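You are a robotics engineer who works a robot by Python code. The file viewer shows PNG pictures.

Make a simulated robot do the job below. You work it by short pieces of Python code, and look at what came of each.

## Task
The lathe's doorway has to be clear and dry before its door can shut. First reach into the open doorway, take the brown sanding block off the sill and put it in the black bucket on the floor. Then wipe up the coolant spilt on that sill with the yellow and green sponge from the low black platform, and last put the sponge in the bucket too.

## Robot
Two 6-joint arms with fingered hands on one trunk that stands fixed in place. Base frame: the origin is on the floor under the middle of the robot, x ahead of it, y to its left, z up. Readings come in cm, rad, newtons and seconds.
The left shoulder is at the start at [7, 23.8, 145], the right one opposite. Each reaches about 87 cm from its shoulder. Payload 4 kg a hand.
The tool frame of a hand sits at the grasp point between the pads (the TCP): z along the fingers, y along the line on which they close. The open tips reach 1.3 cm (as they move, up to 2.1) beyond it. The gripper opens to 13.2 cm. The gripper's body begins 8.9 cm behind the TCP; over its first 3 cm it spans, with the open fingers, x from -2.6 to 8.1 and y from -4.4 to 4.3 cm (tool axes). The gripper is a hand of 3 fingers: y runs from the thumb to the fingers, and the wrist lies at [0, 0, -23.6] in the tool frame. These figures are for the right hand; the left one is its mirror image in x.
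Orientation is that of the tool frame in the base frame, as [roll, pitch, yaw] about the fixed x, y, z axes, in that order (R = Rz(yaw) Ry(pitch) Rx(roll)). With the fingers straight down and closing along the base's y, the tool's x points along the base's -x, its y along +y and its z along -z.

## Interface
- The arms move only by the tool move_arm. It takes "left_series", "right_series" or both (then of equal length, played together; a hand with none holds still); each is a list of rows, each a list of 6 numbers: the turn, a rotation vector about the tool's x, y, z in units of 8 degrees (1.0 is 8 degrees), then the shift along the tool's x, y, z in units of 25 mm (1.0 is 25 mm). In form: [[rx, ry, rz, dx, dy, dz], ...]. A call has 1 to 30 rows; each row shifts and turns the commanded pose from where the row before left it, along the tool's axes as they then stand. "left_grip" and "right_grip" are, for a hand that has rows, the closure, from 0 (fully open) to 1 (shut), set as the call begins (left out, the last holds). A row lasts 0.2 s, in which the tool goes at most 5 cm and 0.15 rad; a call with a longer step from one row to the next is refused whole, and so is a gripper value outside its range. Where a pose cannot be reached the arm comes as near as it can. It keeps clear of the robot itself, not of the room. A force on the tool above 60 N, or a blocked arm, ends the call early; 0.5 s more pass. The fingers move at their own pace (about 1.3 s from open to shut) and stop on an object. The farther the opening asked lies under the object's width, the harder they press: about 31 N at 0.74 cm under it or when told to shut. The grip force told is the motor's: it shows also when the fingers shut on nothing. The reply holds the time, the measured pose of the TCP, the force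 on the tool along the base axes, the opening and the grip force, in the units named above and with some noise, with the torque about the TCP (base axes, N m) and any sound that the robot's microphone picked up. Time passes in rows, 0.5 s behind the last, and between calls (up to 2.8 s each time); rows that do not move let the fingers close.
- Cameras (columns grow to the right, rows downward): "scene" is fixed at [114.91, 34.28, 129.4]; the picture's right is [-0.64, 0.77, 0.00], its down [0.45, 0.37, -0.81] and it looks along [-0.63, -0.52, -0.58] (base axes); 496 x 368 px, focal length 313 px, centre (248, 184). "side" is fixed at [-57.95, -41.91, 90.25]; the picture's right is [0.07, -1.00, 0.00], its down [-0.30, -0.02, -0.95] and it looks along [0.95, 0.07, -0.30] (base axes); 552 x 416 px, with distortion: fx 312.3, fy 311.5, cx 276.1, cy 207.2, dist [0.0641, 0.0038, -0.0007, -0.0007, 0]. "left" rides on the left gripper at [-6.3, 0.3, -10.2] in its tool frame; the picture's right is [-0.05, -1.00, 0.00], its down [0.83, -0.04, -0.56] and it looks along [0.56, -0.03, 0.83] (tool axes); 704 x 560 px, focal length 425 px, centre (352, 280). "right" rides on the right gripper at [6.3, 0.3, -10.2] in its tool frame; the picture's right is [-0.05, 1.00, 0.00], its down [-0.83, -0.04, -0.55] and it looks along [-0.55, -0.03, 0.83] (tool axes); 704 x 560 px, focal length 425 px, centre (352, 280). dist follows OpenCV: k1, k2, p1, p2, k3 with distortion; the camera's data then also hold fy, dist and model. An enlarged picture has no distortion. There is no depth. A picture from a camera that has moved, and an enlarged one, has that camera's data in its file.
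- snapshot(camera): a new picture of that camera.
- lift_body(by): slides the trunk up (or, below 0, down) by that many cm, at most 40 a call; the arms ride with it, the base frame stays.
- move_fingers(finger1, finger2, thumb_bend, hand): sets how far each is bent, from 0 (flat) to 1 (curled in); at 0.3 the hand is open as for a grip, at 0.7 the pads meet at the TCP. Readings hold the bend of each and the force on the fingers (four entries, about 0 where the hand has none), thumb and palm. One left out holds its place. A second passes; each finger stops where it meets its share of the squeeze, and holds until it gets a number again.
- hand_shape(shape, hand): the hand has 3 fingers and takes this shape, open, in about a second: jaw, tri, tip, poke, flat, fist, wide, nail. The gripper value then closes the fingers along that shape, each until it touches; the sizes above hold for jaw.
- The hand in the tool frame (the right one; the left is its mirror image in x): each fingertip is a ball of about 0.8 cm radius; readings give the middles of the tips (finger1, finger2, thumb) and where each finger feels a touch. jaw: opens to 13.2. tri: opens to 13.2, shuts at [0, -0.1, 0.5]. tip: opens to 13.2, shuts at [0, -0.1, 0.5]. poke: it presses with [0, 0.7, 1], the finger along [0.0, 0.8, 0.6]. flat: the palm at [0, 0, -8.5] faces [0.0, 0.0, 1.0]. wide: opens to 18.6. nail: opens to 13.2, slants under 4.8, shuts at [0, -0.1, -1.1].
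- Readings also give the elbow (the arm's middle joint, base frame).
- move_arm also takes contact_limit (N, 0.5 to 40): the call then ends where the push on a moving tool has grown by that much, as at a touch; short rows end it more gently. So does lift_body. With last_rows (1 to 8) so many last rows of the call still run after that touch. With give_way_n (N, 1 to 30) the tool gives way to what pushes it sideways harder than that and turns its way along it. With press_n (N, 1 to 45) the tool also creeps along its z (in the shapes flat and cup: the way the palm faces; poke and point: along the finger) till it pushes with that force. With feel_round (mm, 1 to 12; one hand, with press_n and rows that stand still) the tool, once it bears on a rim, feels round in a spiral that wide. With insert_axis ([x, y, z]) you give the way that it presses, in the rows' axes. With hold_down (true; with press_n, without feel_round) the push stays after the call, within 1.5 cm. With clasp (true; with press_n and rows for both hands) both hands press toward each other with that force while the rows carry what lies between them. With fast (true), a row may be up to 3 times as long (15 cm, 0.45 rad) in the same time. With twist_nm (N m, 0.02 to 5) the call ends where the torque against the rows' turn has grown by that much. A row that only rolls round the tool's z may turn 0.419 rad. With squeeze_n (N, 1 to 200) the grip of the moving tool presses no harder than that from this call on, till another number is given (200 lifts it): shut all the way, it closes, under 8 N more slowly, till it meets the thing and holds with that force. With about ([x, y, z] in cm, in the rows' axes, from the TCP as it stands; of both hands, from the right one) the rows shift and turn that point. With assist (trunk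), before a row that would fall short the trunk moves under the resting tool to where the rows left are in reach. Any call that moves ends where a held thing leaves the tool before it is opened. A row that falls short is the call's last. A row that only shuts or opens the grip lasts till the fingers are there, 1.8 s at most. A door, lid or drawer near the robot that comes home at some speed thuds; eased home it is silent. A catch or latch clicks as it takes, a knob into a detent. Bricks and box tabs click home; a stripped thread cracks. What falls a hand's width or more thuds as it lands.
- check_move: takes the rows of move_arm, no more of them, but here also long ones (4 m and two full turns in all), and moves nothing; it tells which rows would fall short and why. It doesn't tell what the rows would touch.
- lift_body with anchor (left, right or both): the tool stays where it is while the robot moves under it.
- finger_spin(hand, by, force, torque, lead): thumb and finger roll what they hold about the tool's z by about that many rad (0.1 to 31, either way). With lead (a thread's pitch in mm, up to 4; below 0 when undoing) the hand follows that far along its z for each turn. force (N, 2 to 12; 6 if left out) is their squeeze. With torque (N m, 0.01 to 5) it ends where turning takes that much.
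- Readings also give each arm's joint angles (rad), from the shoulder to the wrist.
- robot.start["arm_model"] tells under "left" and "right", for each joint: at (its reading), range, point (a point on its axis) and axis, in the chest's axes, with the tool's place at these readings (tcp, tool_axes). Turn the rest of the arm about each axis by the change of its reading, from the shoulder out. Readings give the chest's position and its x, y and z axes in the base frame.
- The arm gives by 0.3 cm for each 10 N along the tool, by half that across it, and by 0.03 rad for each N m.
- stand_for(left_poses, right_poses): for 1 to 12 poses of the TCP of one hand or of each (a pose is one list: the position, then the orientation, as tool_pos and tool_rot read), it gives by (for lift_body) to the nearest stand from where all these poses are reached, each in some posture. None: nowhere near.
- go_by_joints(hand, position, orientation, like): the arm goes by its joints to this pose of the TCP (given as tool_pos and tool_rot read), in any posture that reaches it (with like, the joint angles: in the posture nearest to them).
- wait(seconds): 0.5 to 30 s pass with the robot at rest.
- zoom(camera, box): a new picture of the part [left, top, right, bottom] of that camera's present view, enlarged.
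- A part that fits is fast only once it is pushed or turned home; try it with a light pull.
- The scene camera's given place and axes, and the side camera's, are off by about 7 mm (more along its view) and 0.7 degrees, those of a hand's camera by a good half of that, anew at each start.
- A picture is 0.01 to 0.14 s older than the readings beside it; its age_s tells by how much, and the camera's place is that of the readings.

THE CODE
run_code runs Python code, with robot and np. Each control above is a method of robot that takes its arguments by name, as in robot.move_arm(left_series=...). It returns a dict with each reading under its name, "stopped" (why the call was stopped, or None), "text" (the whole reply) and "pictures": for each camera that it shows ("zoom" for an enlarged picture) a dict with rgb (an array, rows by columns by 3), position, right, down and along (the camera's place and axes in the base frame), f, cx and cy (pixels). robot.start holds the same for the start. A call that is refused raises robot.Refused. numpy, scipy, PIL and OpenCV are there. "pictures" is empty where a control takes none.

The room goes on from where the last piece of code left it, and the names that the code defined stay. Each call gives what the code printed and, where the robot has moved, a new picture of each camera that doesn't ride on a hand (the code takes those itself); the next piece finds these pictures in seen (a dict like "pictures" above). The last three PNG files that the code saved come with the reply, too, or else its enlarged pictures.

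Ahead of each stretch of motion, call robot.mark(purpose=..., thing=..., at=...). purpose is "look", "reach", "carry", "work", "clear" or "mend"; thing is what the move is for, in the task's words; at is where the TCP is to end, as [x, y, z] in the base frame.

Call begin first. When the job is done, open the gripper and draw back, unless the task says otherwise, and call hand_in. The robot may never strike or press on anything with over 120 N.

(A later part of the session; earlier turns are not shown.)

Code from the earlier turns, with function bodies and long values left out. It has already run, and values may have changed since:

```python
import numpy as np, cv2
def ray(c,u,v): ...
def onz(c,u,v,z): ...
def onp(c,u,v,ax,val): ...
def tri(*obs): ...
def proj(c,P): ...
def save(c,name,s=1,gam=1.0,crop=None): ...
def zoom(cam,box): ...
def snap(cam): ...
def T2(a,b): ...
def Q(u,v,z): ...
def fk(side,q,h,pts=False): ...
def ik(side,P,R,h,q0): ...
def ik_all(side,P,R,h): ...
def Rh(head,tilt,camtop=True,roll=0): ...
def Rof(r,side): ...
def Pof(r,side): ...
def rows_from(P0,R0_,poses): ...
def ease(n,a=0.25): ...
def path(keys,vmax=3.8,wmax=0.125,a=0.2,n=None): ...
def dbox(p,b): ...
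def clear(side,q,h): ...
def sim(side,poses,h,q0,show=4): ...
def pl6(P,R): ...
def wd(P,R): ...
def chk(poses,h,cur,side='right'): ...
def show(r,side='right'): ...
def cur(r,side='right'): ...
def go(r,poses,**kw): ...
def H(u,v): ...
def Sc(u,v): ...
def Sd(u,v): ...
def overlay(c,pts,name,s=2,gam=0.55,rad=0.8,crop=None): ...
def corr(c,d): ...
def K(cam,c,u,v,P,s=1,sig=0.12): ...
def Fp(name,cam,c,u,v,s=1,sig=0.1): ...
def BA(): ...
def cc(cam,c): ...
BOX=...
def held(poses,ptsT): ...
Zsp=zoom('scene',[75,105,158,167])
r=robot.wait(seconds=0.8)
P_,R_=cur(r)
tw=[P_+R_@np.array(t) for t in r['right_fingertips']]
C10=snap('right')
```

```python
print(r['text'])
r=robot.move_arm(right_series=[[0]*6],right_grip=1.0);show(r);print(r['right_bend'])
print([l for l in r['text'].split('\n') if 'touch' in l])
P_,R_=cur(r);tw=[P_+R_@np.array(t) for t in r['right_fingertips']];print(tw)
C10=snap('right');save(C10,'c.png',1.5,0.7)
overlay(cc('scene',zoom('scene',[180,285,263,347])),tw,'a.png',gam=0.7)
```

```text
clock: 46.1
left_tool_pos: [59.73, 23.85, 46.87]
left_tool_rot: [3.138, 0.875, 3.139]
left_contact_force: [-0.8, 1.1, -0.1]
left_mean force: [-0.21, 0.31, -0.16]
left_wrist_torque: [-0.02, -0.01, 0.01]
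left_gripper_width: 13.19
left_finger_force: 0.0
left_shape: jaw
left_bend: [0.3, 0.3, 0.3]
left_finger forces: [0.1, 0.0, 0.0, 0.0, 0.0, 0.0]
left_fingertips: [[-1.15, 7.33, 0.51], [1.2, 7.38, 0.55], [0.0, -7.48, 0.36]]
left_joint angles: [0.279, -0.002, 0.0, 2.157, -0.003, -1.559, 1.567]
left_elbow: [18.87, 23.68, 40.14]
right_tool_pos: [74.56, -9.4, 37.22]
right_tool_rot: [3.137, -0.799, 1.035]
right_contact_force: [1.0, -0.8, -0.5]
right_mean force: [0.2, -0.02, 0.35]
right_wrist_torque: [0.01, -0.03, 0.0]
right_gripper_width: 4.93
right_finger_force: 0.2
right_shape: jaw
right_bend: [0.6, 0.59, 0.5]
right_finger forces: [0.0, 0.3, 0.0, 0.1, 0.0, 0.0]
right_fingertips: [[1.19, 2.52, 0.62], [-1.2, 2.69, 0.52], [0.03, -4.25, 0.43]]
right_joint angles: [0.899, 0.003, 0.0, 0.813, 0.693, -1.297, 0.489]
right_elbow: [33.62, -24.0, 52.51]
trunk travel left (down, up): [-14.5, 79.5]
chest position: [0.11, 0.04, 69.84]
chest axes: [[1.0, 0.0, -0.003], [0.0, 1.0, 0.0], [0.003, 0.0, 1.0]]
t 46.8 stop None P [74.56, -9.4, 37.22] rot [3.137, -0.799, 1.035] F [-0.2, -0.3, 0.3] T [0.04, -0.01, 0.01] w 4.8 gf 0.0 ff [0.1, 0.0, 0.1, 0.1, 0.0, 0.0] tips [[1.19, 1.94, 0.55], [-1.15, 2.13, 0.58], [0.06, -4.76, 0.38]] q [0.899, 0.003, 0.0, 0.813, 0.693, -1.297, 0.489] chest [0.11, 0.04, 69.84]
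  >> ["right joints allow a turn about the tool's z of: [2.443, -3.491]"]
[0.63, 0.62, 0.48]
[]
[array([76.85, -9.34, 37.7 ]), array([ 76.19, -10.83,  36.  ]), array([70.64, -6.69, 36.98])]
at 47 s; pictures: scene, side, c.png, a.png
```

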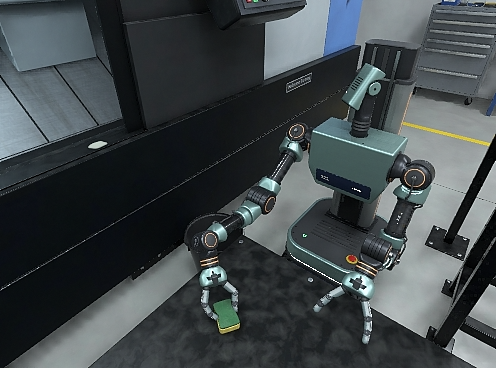

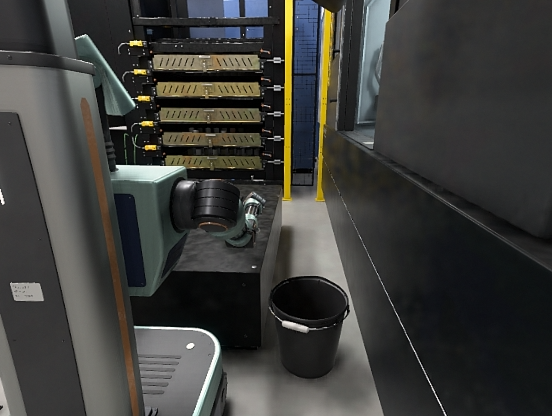

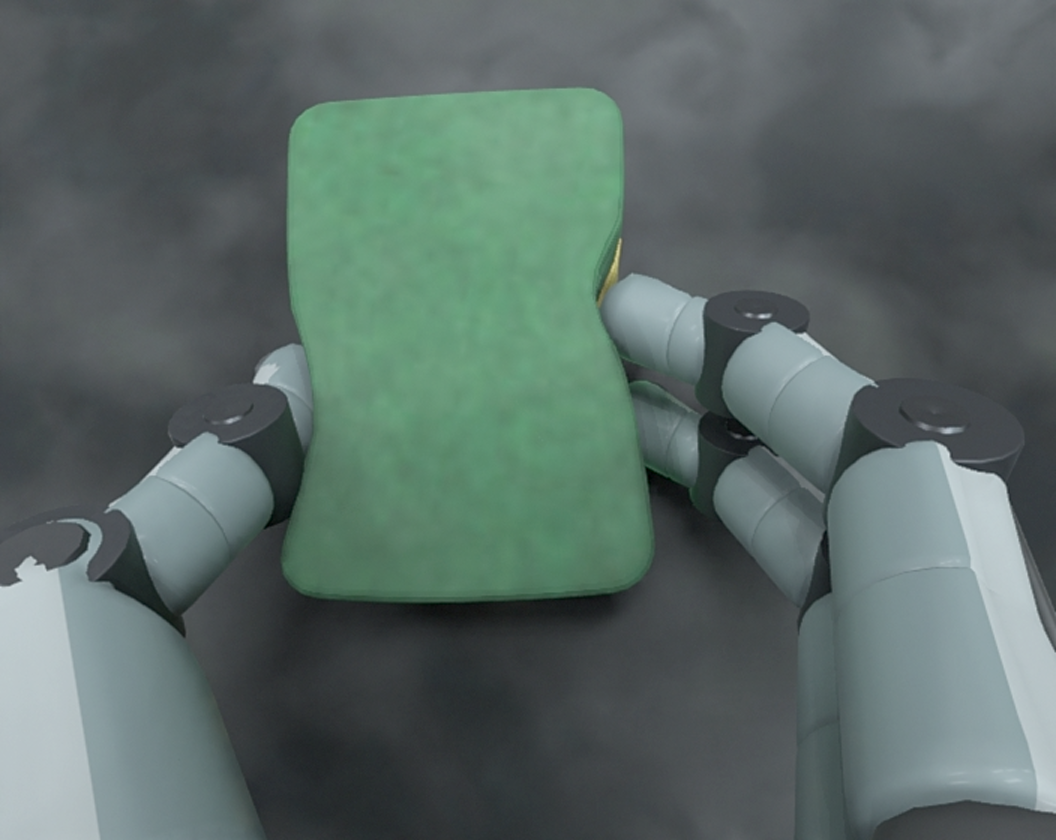

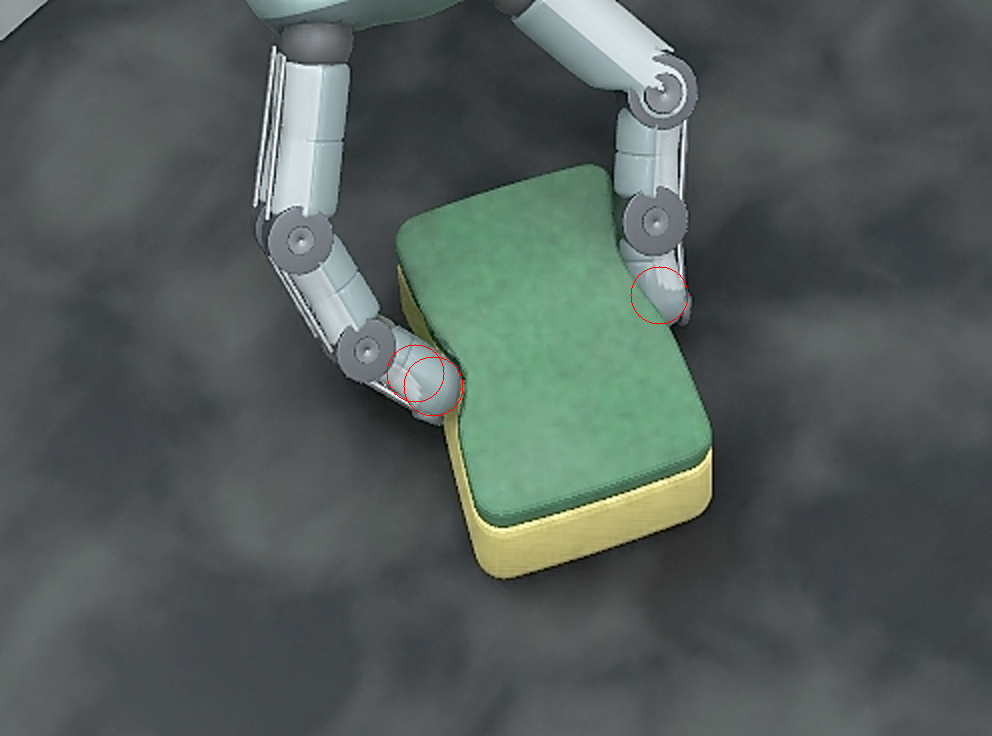

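```python
r=robot.move_arm(right_series=[[0]*6],right_grip=0.66);show(r);print(r['right_bend'])
P_,R_=cur(r);tw=[P_+R_@np.array(t) for t in r['right_fingertips']];print(tw)
C10=snap('right');save(C10,'c.png',1.5,0.7)
overlay(cc('scene',zoom('scene',[180,285,263,347])),tw,'a.png',gam=0.7)
```

```text
t 47.5 stop None P [74.55, -9.39, 37.23] rot [3.137, -0.799, 1.035] F [-0.4, 0.2, 1.2] T [0.02, 0.01, -0.02] w 3.8 gf 5.8 ff [0.1, 0.0, 0.1, 0.1, 0.0, 0.0] tips [[1.18, 1.31, 0.41], [-1.19, 1.47, 0.46], [0.0, -3.82, 0.4]] q [0.899, 0.003, 0.0, 0.813, 0.693, -1.297, 0.489] chest [0.1, 0.04, 69.84]
  >> ["right joints allow a turn about the tool's z of: [2.443, -3.491]"]
[0.68, 0.66, 0.52]
[array([76.25, -9.1 , 37.79]), array([ 75.56, -10.58,  36.06]), array([71.42, -7.18, 36.94])]
at 47 s; pictures: scene, side, c.png, a.png
```

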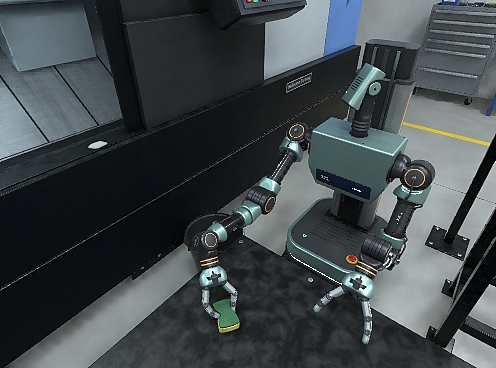

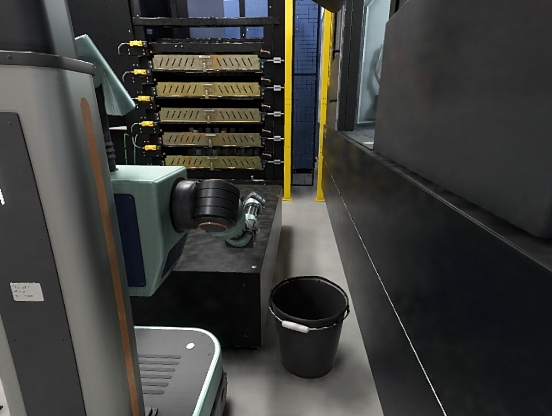

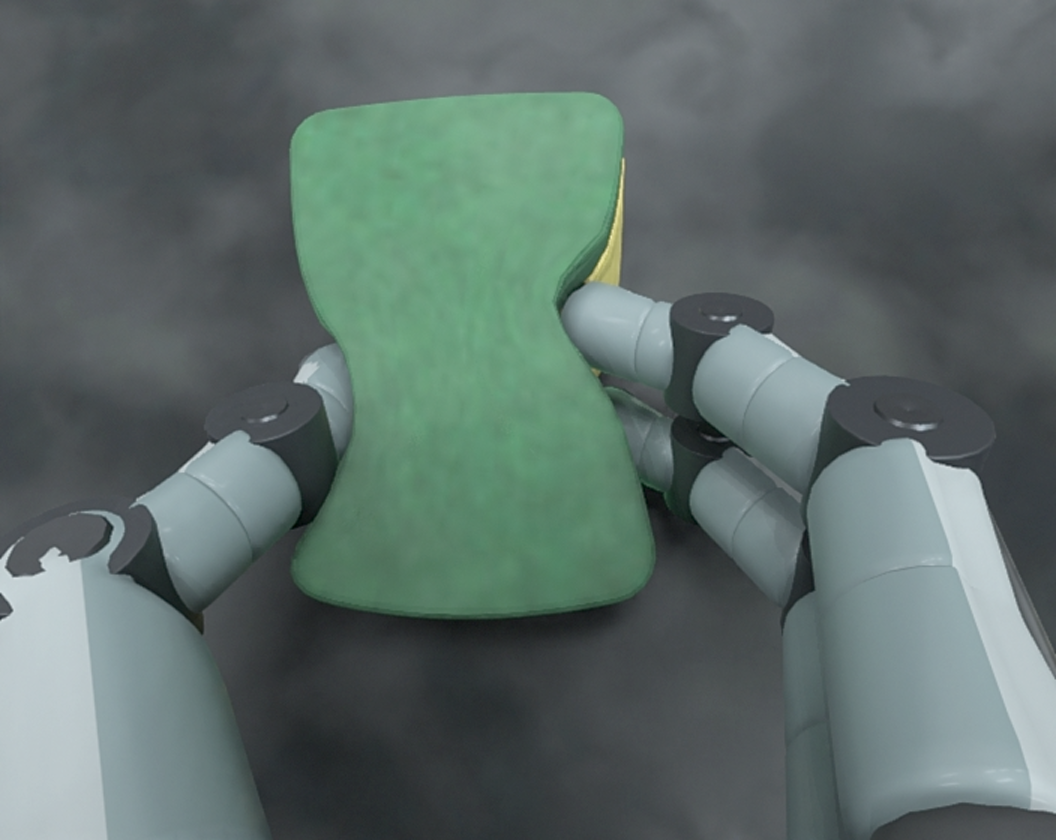

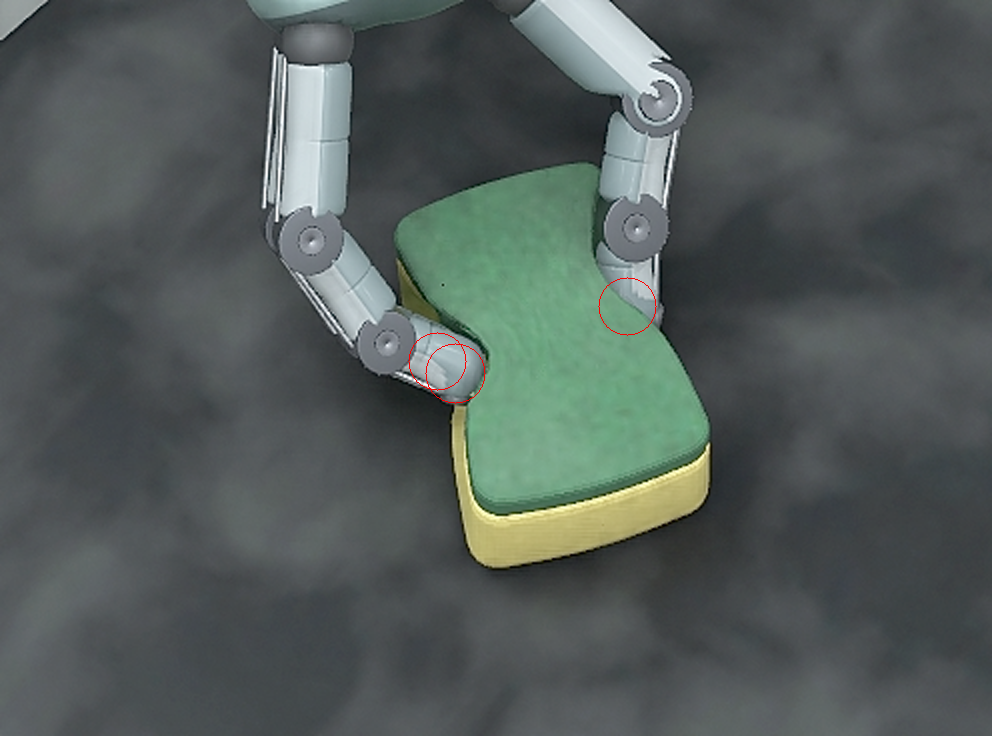

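```python
robot.mark(purpose='carry',thing='yellow and green sponge',at=[67.5,-66.5,82.0])
r=robot.lift_body(by=4);show(r);print(r['right_bend'])
P_,R_=cur(r);tw=[P_+R_@np.array(t) for t in r['right_fingertips']];print(tw)
C11=snap('right');save(C11,'c.png',1.5,0.7)
Z11=zoom('scene',[180,280,263,342]);overlay(cc('scene',Z11),tw,'a.png',gam=0.7)
```

```text
t 48.6 stop None P [74.46, -9.39, 41.2] rot [3.137, -0.799, 1.035] F [-0.1, -0.7, 0.1] T [0.03, -0.01, 0.04] w 4.11 gf 0.7 ff [0.0, 0.0, 0.1, 0.0, 0.0, 0.1] tips [[1.24, 1.58, 0.54], [-1.15, 1.86, 0.58], [0.04, -4.48, 0.41]] q [0.899, 0.002, 0.0, 0.822, 0.691, -1.302, 0.494] chest [0.16, -0.0, 73.83]
[0.65, 0.64, 0.49]
[array([76.46, -9.13, 41.72]), array([ 75.86, -10.68,  39.98]), array([70.78, -6.81, 40.93])]
at 49 s; pictures: scene, side, c.png, a.png
```

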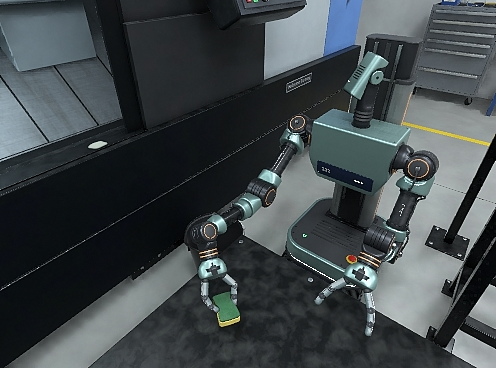

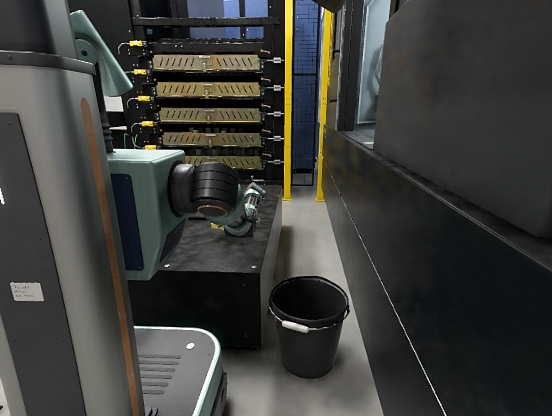

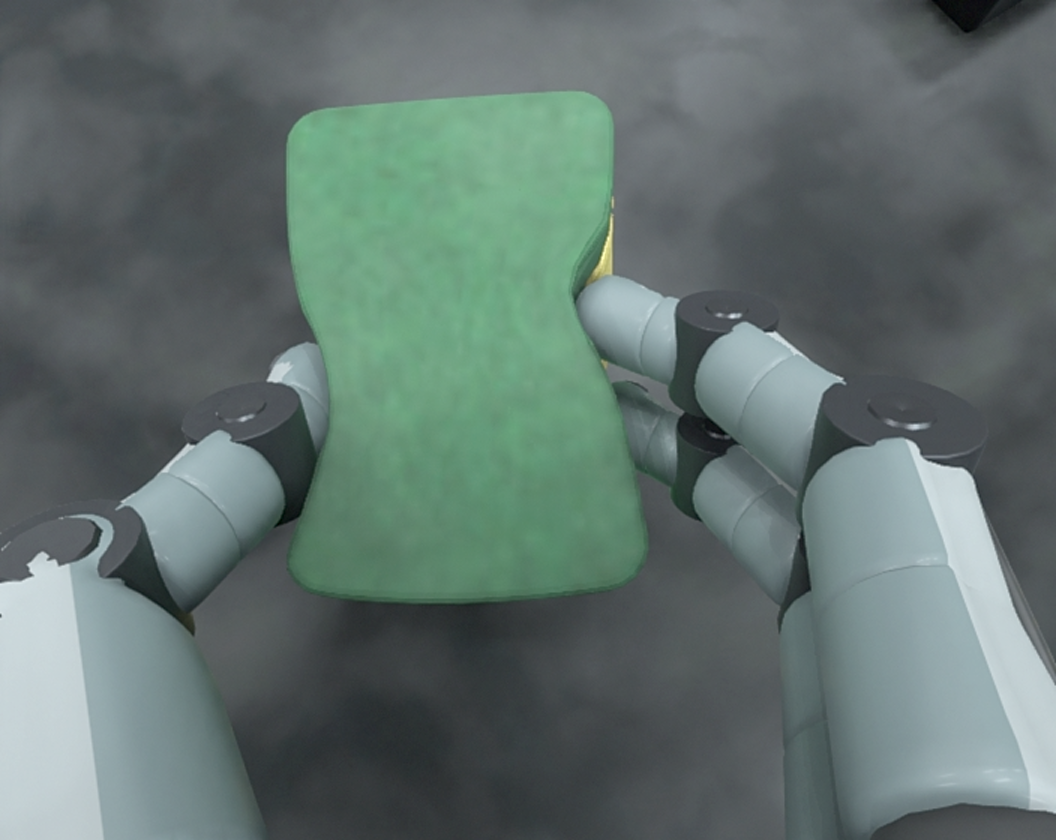

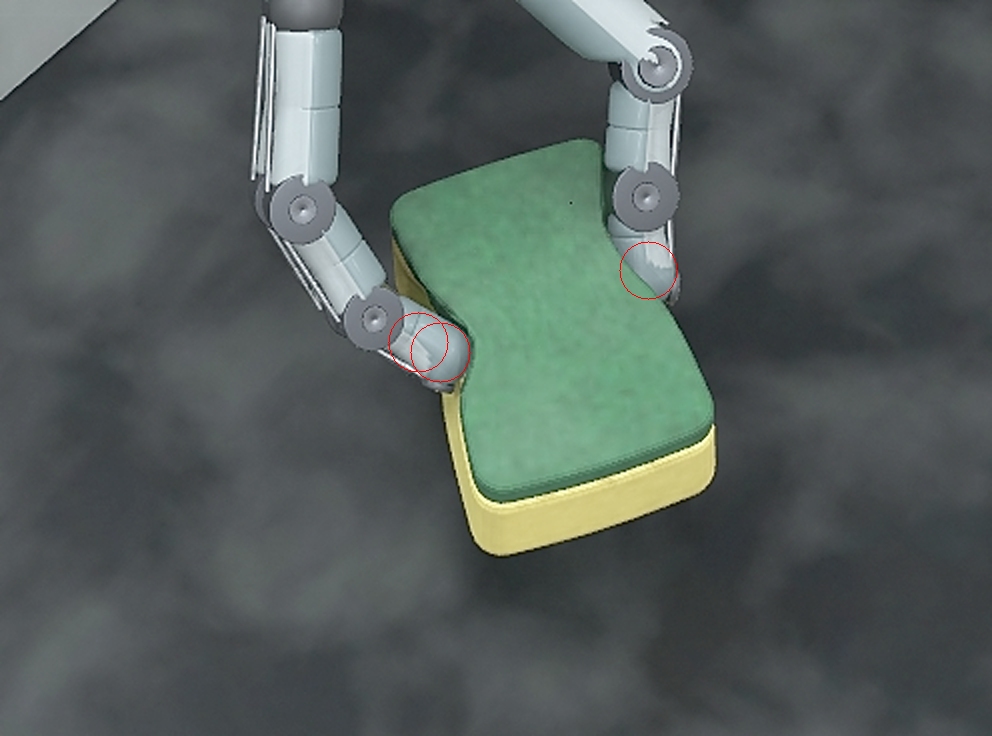

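```python
P_,R_=cur(r)
r=go(r,path([(P_,R_),(P_+[0,-0.5,3.5],R_)],n=7),right_grip=0.75);show(r);print(r['right_bend'])
P_,R_=cur(r);tw=[P_+R_@np.array(t) for t in r['right_fingertips']];print(tw)
C11=snap('right');save(C11,'c.png',1.5,0.7)
Z11=zoom('scene',[180,275,263,337]);overlay(cc('scene',Z11),tw,'a.png',gam=0.7)
```

```text
t 50.5 stop None P [74.59, -9.95, 44.62] rot [3.137, -0.799, 1.035] F [-0.1, -0.6, 0.0] T [-0.02, -0.01, 0.0] w 3.19 gf 0.6 ff [0.1, 0.0, 0.1, 0.1, 0.0, 0.0] tips [[1.19, 1.05, 0.64], [-1.19, 1.47, 0.75], [0.05, -4.15, 0.48]] q [0.913, 0.012, 0.0, 0.902, 0.686, -1.381, 0.55] chest [0.16, -0.0, 73.83]
  >> ["right joints allow a turn about the tool's z of: [2.443, -3.491]"]
[0.67, 0.66, 0.52]
[array([76.15, -9.38, 45.03]), array([ 75.71, -10.96,  43.25]), array([71.22, -7.49, 44.31])]
at 50 s; pictures: scene, side, c.png, a.png
```

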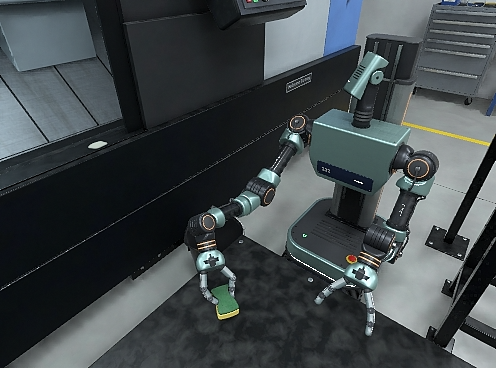

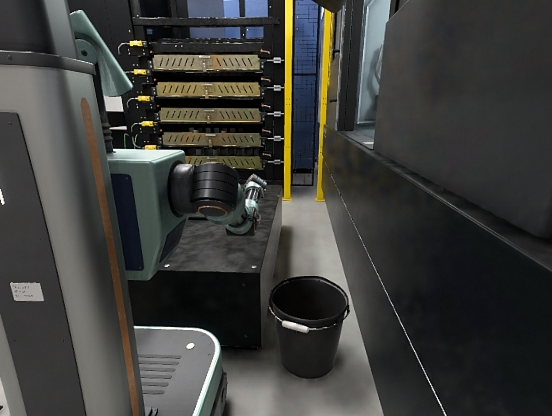

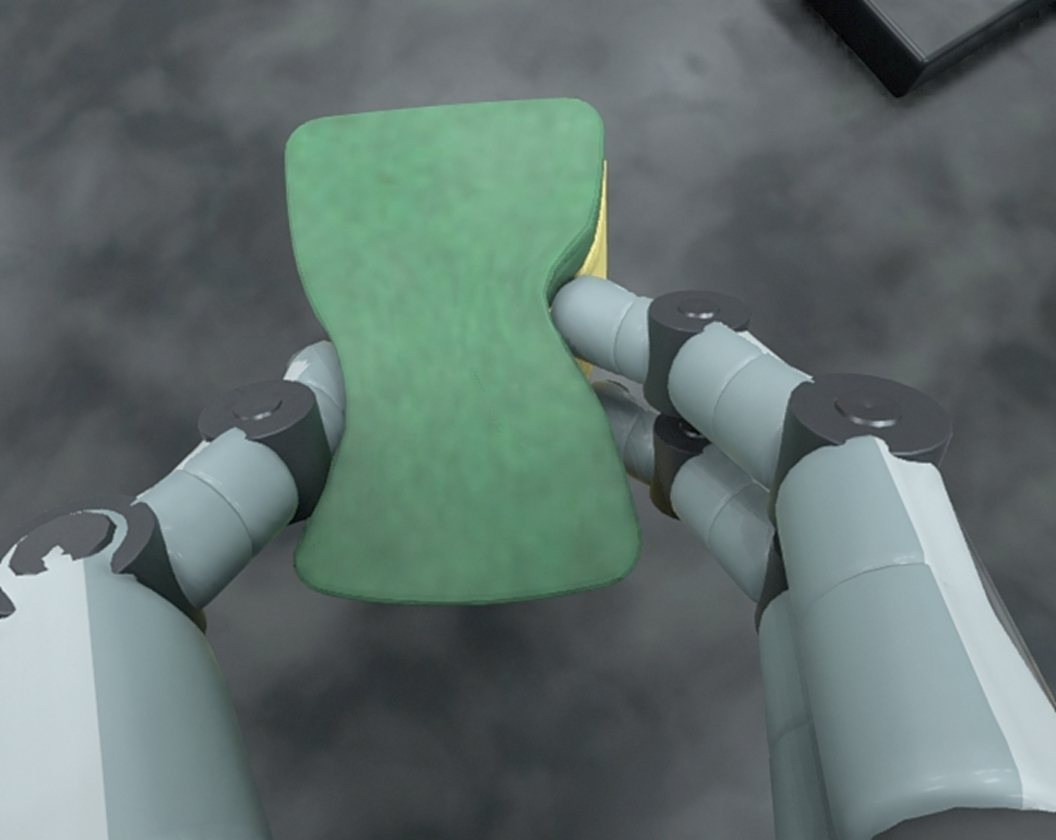

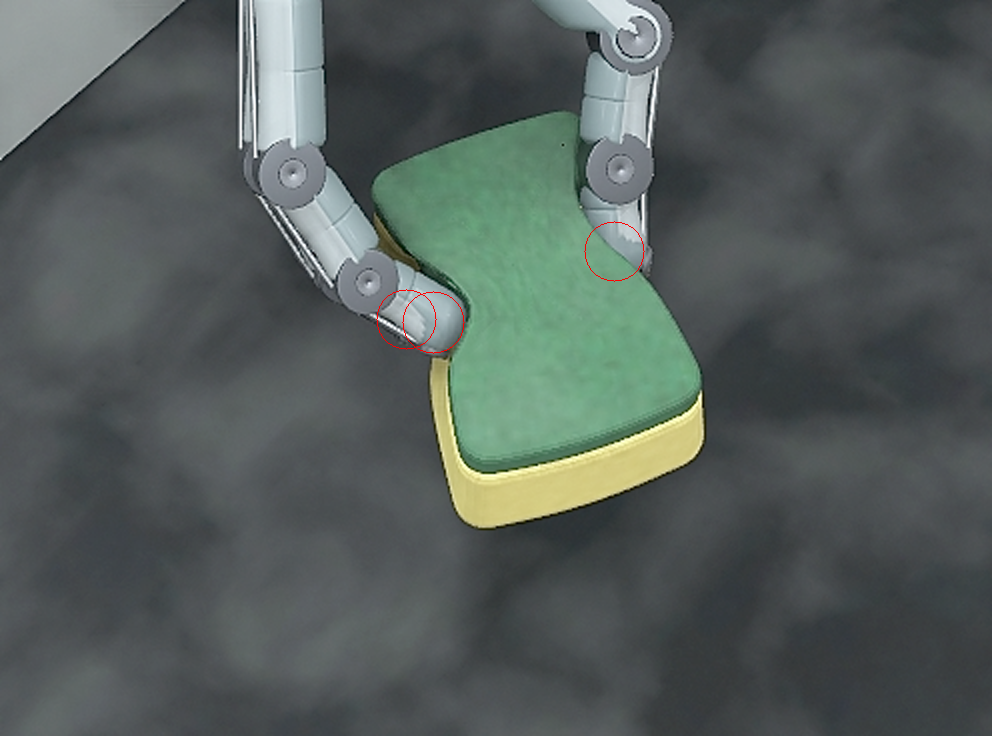

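```python
hc=[(292,592),(283,122),(602,93),(643,578)];sc_=[(581,104),(706,398),(456,470),(366,178)]
top=[]
for a_,b_ in zip(hc,sc_):
    p_,e=tri((cc('right',C11),a_[0]/1.5,a_[1]/1.5),(cc('scene',Z11),b_[0]/2,b_[1]/2));top.append(p_);print(p_,e,onz(cc('right',C11),a_[0]/1.5,a_[1]/1.5,P_[2]+0.76))
top=np.array([onz(cc('right',C11),a_[0]/1.5,a_[1]/1.5,P_[2]+0.76) for a_ in hc])
botW=top-[0,0,3.15];spB=(botW-P_)@R_;spT=(top-P_)@R_;spC=spB.mean(0);print('bottom centre in tool',spC,'rel world',botW.mean(0)-P_)
ax=top[1]-top[0]+top[2]-top[3];print('axis',np.degrees(np.arctan2(ax[1],ax[0])))
ZS=77.6
spill=np.array([onz(cc('scene',Zsp),u/2,v/2,ZS) for u,v in ((390,456),(350,440),(310,428),(250,440),(200,458),(158,500),(200,517),(255,520),(330,490))]);print(spill[:,:2].T)
print('jamb',[onz(cc('scene',Zsp),u/2,v/2,ZS) for u,v in ((612,328),(637,336))])
print('marks',[onz(cc('scene',Zsp),u/2,v/2,ZS) for u,v in ((325,408),(405,462))])
def wp(x,y,hd,dz=0,tilt=46):
    R=Rh(hd,tilt);return (np.array([x,y,ZS+dz])-R@spC,R)
handT=np.array([[1.2,1.2,.6,.85],[-1.2,1.5,.7,.85],[0,-4.15,.5,.9],[1.2,3.2,-1.2,1.1],[-1.2,3.2,-1.2,1.1],[1.2,4.6,-4.2,1.2],[-1.2,4.6,-4.2,1.2],[0,1.8,-10,2.9],[0,-1.8,-10,2.9],[0,1.5,-13,2.9],[-4.3,0,-12.5,2.0],[6.3,.3,-11,2.2],[0,0,-17,3.2],[0,0,-23.6,5.5]])
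for x,y,hd in ((64,-69.9,-60),(65,-69.9,-55),(65,-69.9,-45),(66,-69.9,-45),(67,-69.9,-40),(71.3,-69.9,-40),(74,-70,-36),(75,-70,-34),(76,-70,-32),(76,-69.5,-25)):
    p_,R=wp(x,y,hd);W=p_+handT[:,:3]@R.T
    print(x,y,hd,p_,wd(p_,R),'hand-jamb',(dbox(W,BOX['jamb'])-handT[:,3]).min().round(1),'sponge-jamb',dbox(np.array([p_+R@(spB[i]*t+spB[i-1]*(1-t)) for i in range(4) for t in np.linspace(0,1,10)]),BOX['jamb']).min().round(1))
```

```text
[ 68.8  -10.9   45.06] [0.09, 0.09] [ 69.01 -10.98  45.38]
[73.19 -2.54 44.75] [0.07, 0.07] [73.11 -3.06 45.38]
[78.82 -5.92 45.13] [0.09, 0.09] [78.62 -6.02 45.38]
[ 74.04 -13.97  44.87] [0.04, 0.04] [ 74.01 -13.95  45.38]
bottom centre in tool [-1.16 -1.52  2.22] rel world [-0.9   1.45 -2.39]
axis 61.21640789111256
[[ 68.39  68.58  68.91  70.49  72.07  74.25  74.02  73.1   70.71]
 [-68.05 -69.98 -71.69 -72.39 -72.47 -70.91 -68.92 -67.47 -67.46]]
jamb [array([ 59.02, -70.54,  77.6 ]), array([ 58.86, -69.38,  77.6 ])]
marks [array([ 67.89, -72.58,  77.6 ]), array([ 68.32, -67.33,  77.6 ])]
64 -69.9 -60 [ 62.28 -69.98  79.98] (56.4, np.float64(96.4)) hand-jamb -1.2 sponge-jamb 0.7
65 -69.9 -55 [ 63.3  -70.13  79.98] (56.7, np.float64(96.4)) hand-jamb -1.2 sponge-jamb 1.2
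65 -69.9 -45 [ 63.36 -70.42  79.98] (56.3, np.float64(96.4)) hand-jamb -1.1 sponge-jamb 0.5
66 -69.9 -45 [ 64.36 -70.42  79.98] (57.0, np.float64(96.4)) hand-jamb -1.1 sponge-jamb 1.4
67 -69.9 -40 [ 65.41 -70.56  79.98] (57.8, np.float64(96.4)) hand-jamb -1.2 sponge-jamb 2.4
71.3 -69.9 -40 [ 69.71 -70.56  79.98] (61.3, np.float64(96.4)) hand-jamb 1.2 sponge-jamb 6.7
74 -70 -36 [ 72.46 -70.77  79.98] (63.6, np.float64(96.4)) hand-jamb 2.5 sponge-jamb 9.3
75 -70 -34 [ 73.49 -70.82  79.98] (64.5, np.float64(96.4)) hand-jamb 2.2 sponge-jamb 10.3
76 -70 -32 [ 74.52 -70.87  79.98] (65.3, np.float64(96.4)) hand-jamb 1.7 sponge-jamb 11.3
76 -69.5 -25 [ 74.64 -70.55  79.98] (65.5, np.float64(96.4)) hand-jamb 0.1 sponge-jamb 11.4
at 50 s; pictures: none, as the robot has not moved
```

```python
top=np.array([[68.85,-10.92,45.0],[73.17,-2.65,45.0],[78.78,-5.94,45.0],[74.03,-13.97,45.0]])
spT=(top-P_)@R_;spB=(top-[0,0,3.15]-P_)@R_;spC=spB.mean(0);print(spC)
BOX['jamb']=([52,-70.8,77],[59.1,-69.2,200])
def edge(p_,R): return np.array([p_+R@(spB[i]*t+spB[i-1]*(1-t)) for i in range(4) for t in np.linspace(0,1,10)])
for x,hds in ((65.5,(-65,-72,-80,-88)),(66.5,(-60,-66,-72,-80)),(68,(-55,-60,-66,-72)),(70,(-48,-55,-60)),(72,(-42,-48,-55)),(73,(-38,-44,-50)),(73.6,(-36,-42,-46))):
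  for hd in hds:
    p_,R=wp(x,-69.9,hd);W=p_+handT[:,:3]@R.T
    print(x,hd,p_,wd(p_,R)[0],'hand-jamb',(dbox(W,BOX['jamb'])-handT[:,3]).min().round(1),'wall',(dbox(W,BOX['wall'])-handT[:,3]).min().round(1),'sponge-jamb',dbox(edge(p_,R),BOX['jamb']).min().round(1))
```

```text
[-1.35 -1.58  2.58]
65.5 -65 [ 63.68 -69.74  80.36] 58.2 hand-jamb -1.2 wall 4.5 sponge-jamb 2.4
65.5 -72 [ 63.72 -69.52  80.36] 59.3 hand-jamb -0.9 wall 4.8 sponge-jamb 2.7
65.5 -80 [ 63.79 -69.27  80.36] 61.0 hand-jamb 0.1 wall 5.2 sponge-jamb 3.1
65.5 -88 [ 63.89 -69.04  80.36] 63.0 hand-jamb 0.5 wall 5.8 sponge-jamb 3.3
66.5 -60 [ 64.68 -69.9   80.36] 58.3 hand-jamb -0.9 wall 4.8 sponge-jamb 2.9
66.5 -66 [ 64.69 -69.71  80.36] 59.2 hand-jamb -0.7 wall 5.5 sponge-jamb 3.3
66.5 -72 [ 64.72 -69.52  80.36] 60.2 hand-jamb -0.5 wall 5.8 sponge-jamb 3.7
66.5 -80 [ 64.79 -69.27  80.36] 61.9 hand-jamb 0.3 wall 6.2 sponge-jamb 4.1
68 -55 [ 66.18 -70.06  80.36] 59.1 hand-jamb -0.1 wall 5.4 sponge-jamb 3.9
68 -60 [ 66.18 -69.9   80.36] 59.6 hand-jamb 0.0 wall 6.3 sponge-jamb 4.2
68 -66 [ 66.19 -69.71  80.36] 60.5 hand-jamb 0.5 wall 7.0 sponge-jamb 4.7
68 -72 [ 66.22 -69.52  80.36] 61.5 hand-jamb 0.9 wall 7.3 sponge-jamb 5.1
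70 -48 [ 68.22 -70.28  80.36] 60.3 hand-jamb 1.4 wall 4.9 sponge-jamb 5.5
70 -55 [ 68.18 -70.06  80.36] 60.8 hand-jamb 1.9 wall 7.0 sponge-jamb 5.8
70 -60 [ 68.18 -69.9   80.36] 61.3 hand-jamb 2.0 wall 8.0 sponge-jamb 6.1
72 -42 [ 70.27 -70.46  80.36] 61.7 hand-jamb 2.1 wall 4.1 sponge-jamb 7.3
72 -48 [ 70.22 -70.28  80.36] 61.9 hand-jamb 2.9 wall 6.0 sponge-jamb 7.5
72 -55 [ 70.18 -70.06  80.36] 62.5 hand-jamb 3.9 wall 8.1 sponge-jamb 7.8
73 -38 [ 71.31 -70.58  80.36] 62.5 hand-jamb 2.2 wall 3.4 sponge-jamb 8.3
73 -44 [ 71.25 -70.4   80.36] 62.6 hand-jamb 3.2 wall 5.3 sponge-jamb 8.4
73 -50 [ 71.2  -70.21  80.36] 62.9 hand-jamb 4.1 wall 7.2 sponge-jamb 8.5
73.6 -36 [ 71.93 -70.64  80.36] 63.1 hand-jamb 2.3 wall 3.2 sponge-jamb 8.9
73.6 -42 [ 71.87 -70.46  80.36] 63.0 hand-jamb 3.3 wall 5.1 sponge-jamb 8.9
73.6 -46 [ 71.83 -70.34  80.36] 63.2 hand-jamb 4.0 wall 6.3 sponge-jamb 9.0
at 50 s; pictures: none, as the robot has not moved
```

```python
H2=96.6;dz=H2-r['chest position'][2]
A0=wp(73.0,-70.0,-47,dz=3.0)
def carry(P0,R0_): return path([(P0,R0_),(np.array([75,-28,78.]),Rh(22,47)),(np.array([73,-50,85.5]),Rh(-22,47)),(np.array([71.6,-64,85.]),Rh(-42,46)),A0],vmax=3.6,wmax=0.12,a=0.2)
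P_,R_=cur(r);p=carry(P_+[0,0,dz],R_)
q=sim('right',p,H2,r['right_joint angles'],6);print(held(p,spB));print(A0[0],wd(*A0))
ok=chk(p,H2,r) if False else robot.check_move(right_series=rows_from(P_+[0,0,dz],R_,p));print(ok['text'])
assert 'every row' in ok['text']
robot.mark(purpose='carry',thing='yellow and green sponge',at=[float(x) for x in A0[0]])
r=robot.lift_body(by=dz);show(r)
assert r['stopped'] is None
r=go(r,carry(*cur(r)));show(r)
C12=snap('right');save(C12,'c.png',1.5,0.7)
Z12=zoom('scene',[65,100,148,162]);save(Z12,'a.png',2,0.6)
Z12d=zoom('side',[325,100,417,169]);save(Z12d,'b.png',2,0.6)
```

```text
22 rows err 0.0 q [ 1.3   0.6   0.    0.55 -0.07 -1.12  1.87] maxstep 0.14 [('hand-jamb', 3.2), ('fore-jamb', 5.7), ('fore-wall', 6.1), ('hand-wall', 6.8), ('cam-jamb', 7.0), ('hand-lathe', 7.9)]
{'lathe': array([47.8, 46.4, 44.4, 41.8, 39. , 36.3, 33.5, 30.7, 27.9, 25.1, 22.4, 18.8, 15.2, 11.8,  8.5,  5.9,  5. ,  4.8,  4.4,  3.8,  3.3,  3. ])}
[ 71.22 -70.41  83.36] (62.8, np.float64(99.8))
every row is in reach
right fingertips at the last pose, as now bent (base frame): [[71.2, -72.2, 60.9], [69.8, -71.1, 59.2], [74.3, -67.9, 60.2]]
t 53.9 stop None P [74.52, -10.05, 67.42] rot [3.137, -0.799, 1.035] F [0.1, -0.5, 0.1] T [0.02, 0.0, 0.01] w 3.22 gf 0.7 ff [0.0, 0.0, 0.0, 0.0, 0.1, 0.0] tips [[1.19, 1.05, 0.64], [-1.19, 1.47, 0.75], [-0.06, -4.11, 0.35]] q [0.913, 0.012, 0.0, 0.904, 0.686, -1.382, 0.552] chest [0.3, 0.02, 96.52]
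t 59.5 stop None P [71.06, -70.29, 83.28] rot [-3.134, -0.802, -0.825] F [0.5, 0.6, 0.8] T [-0.01, -0.01, 0.0] w 3.22 gf 0.7 ff [0.1, 0.0, 0.0, 0.0, 0.0, 0.0] tips [[1.19, 1.05, 0.64], [-1.19, 1.47, 0.75], [-0.06, -4.11, 0.35]] q [1.272, 0.609, 0.0, 0.611, -0.045, -1.157, 1.876] chest [0.27, -0.12, 96.46]
  >> ["right joints allow a turn about the tool's z of: [1.047, -4.887]"]
at 60 s; pictures: scene, side, c.png, a.png, b.png
```

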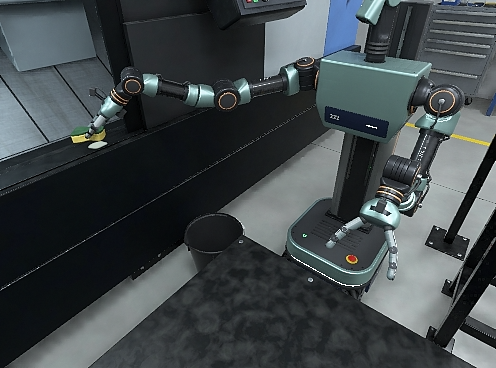

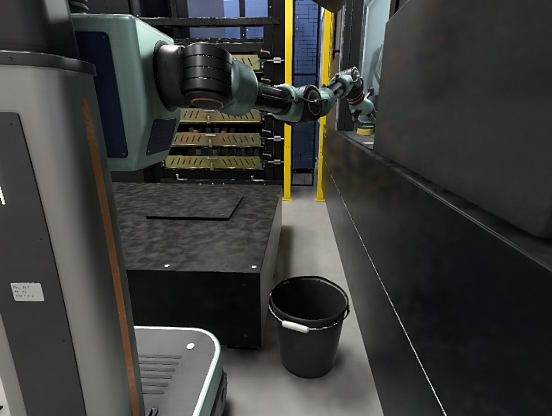

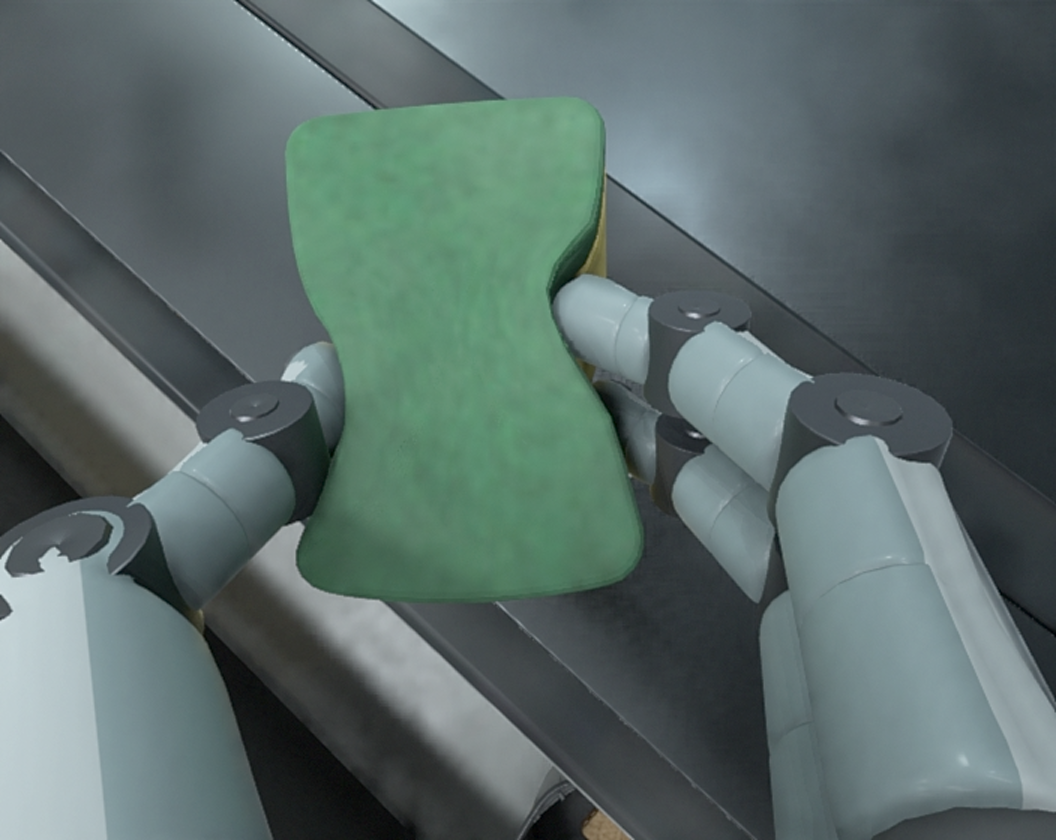

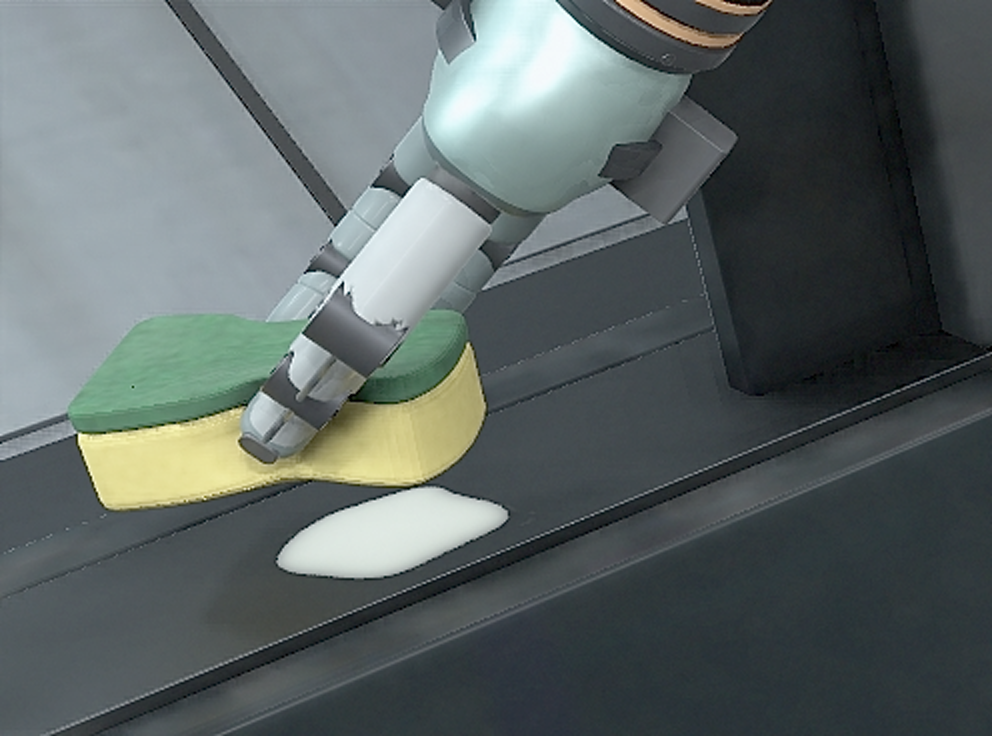

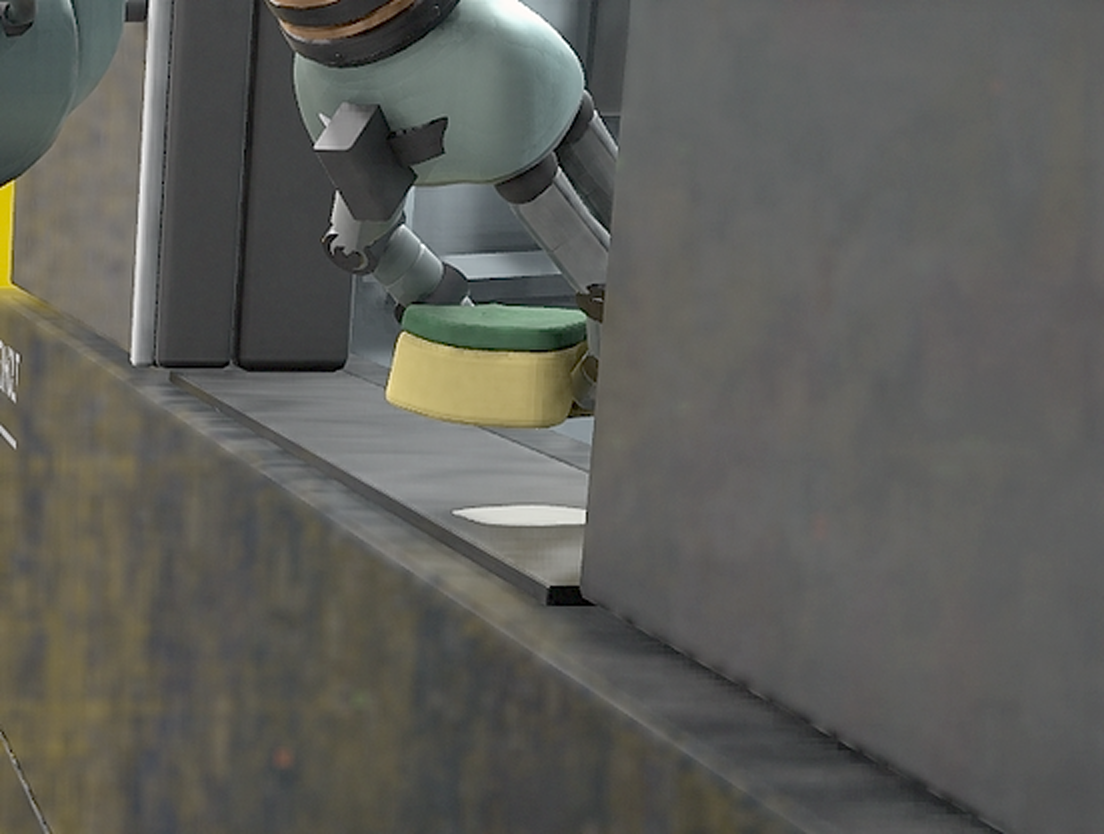

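```python
P_,R_=cur(r)
tgt=wp(73.1,-70.0,-47,dz=-0.45)
robot.mark(purpose='work',thing='coolant spilt on the sill',at=[float(x) for x in tgt[0]])
ps=[(P_+(tgt[0]-P_)*t,tgt[1]) for t in (0.15,0.3,0.45,0.58,0.7,0.8,0.87,0.94,1.0)]
r=go(r,ps+[ps[-1]]*2,contact_limit=4);show(r);print(r.get('right_mean force'))
def look():
    global Cx,Zx,Zy
    Cx=snap('right');save(Cx,'c.png',1,0.7)
    Zx=zoom('scene',[60,108,143,170]);save(Zx,'a.png',2,0.6)
    Zy=zoom('side',[325,100,417,169]);save(Zy,'b.png',2,0.6)
look()
```

```text
t 62.2 stop None P [71.44, -70.45, 79.96] rot [3.138, -0.8, -0.817] F [-0.4, 0.3, 1.1] T [0.02, 0.03, 0.0] w 3.26 gf 0.8 ff [0.0, 0.0, 0.0, 0.0, 0.0, 0.0] tips [[1.22, 1.21, 0.66], [-1.19, 1.47, 0.75], [-0.06, -4.11, 0.35]] q [1.237, 0.602, 0.0, 0.564, -0.047, -1.084, 1.895] chest [0.25, -0.09, 96.47]
  >> ["right joints allow a turn about the tool's z of: [1.047, -4.887]"]
[-0.2, -0.2, 1.34]
at 62 s; pictures: scene, side, c.png, a.png, b.png
```

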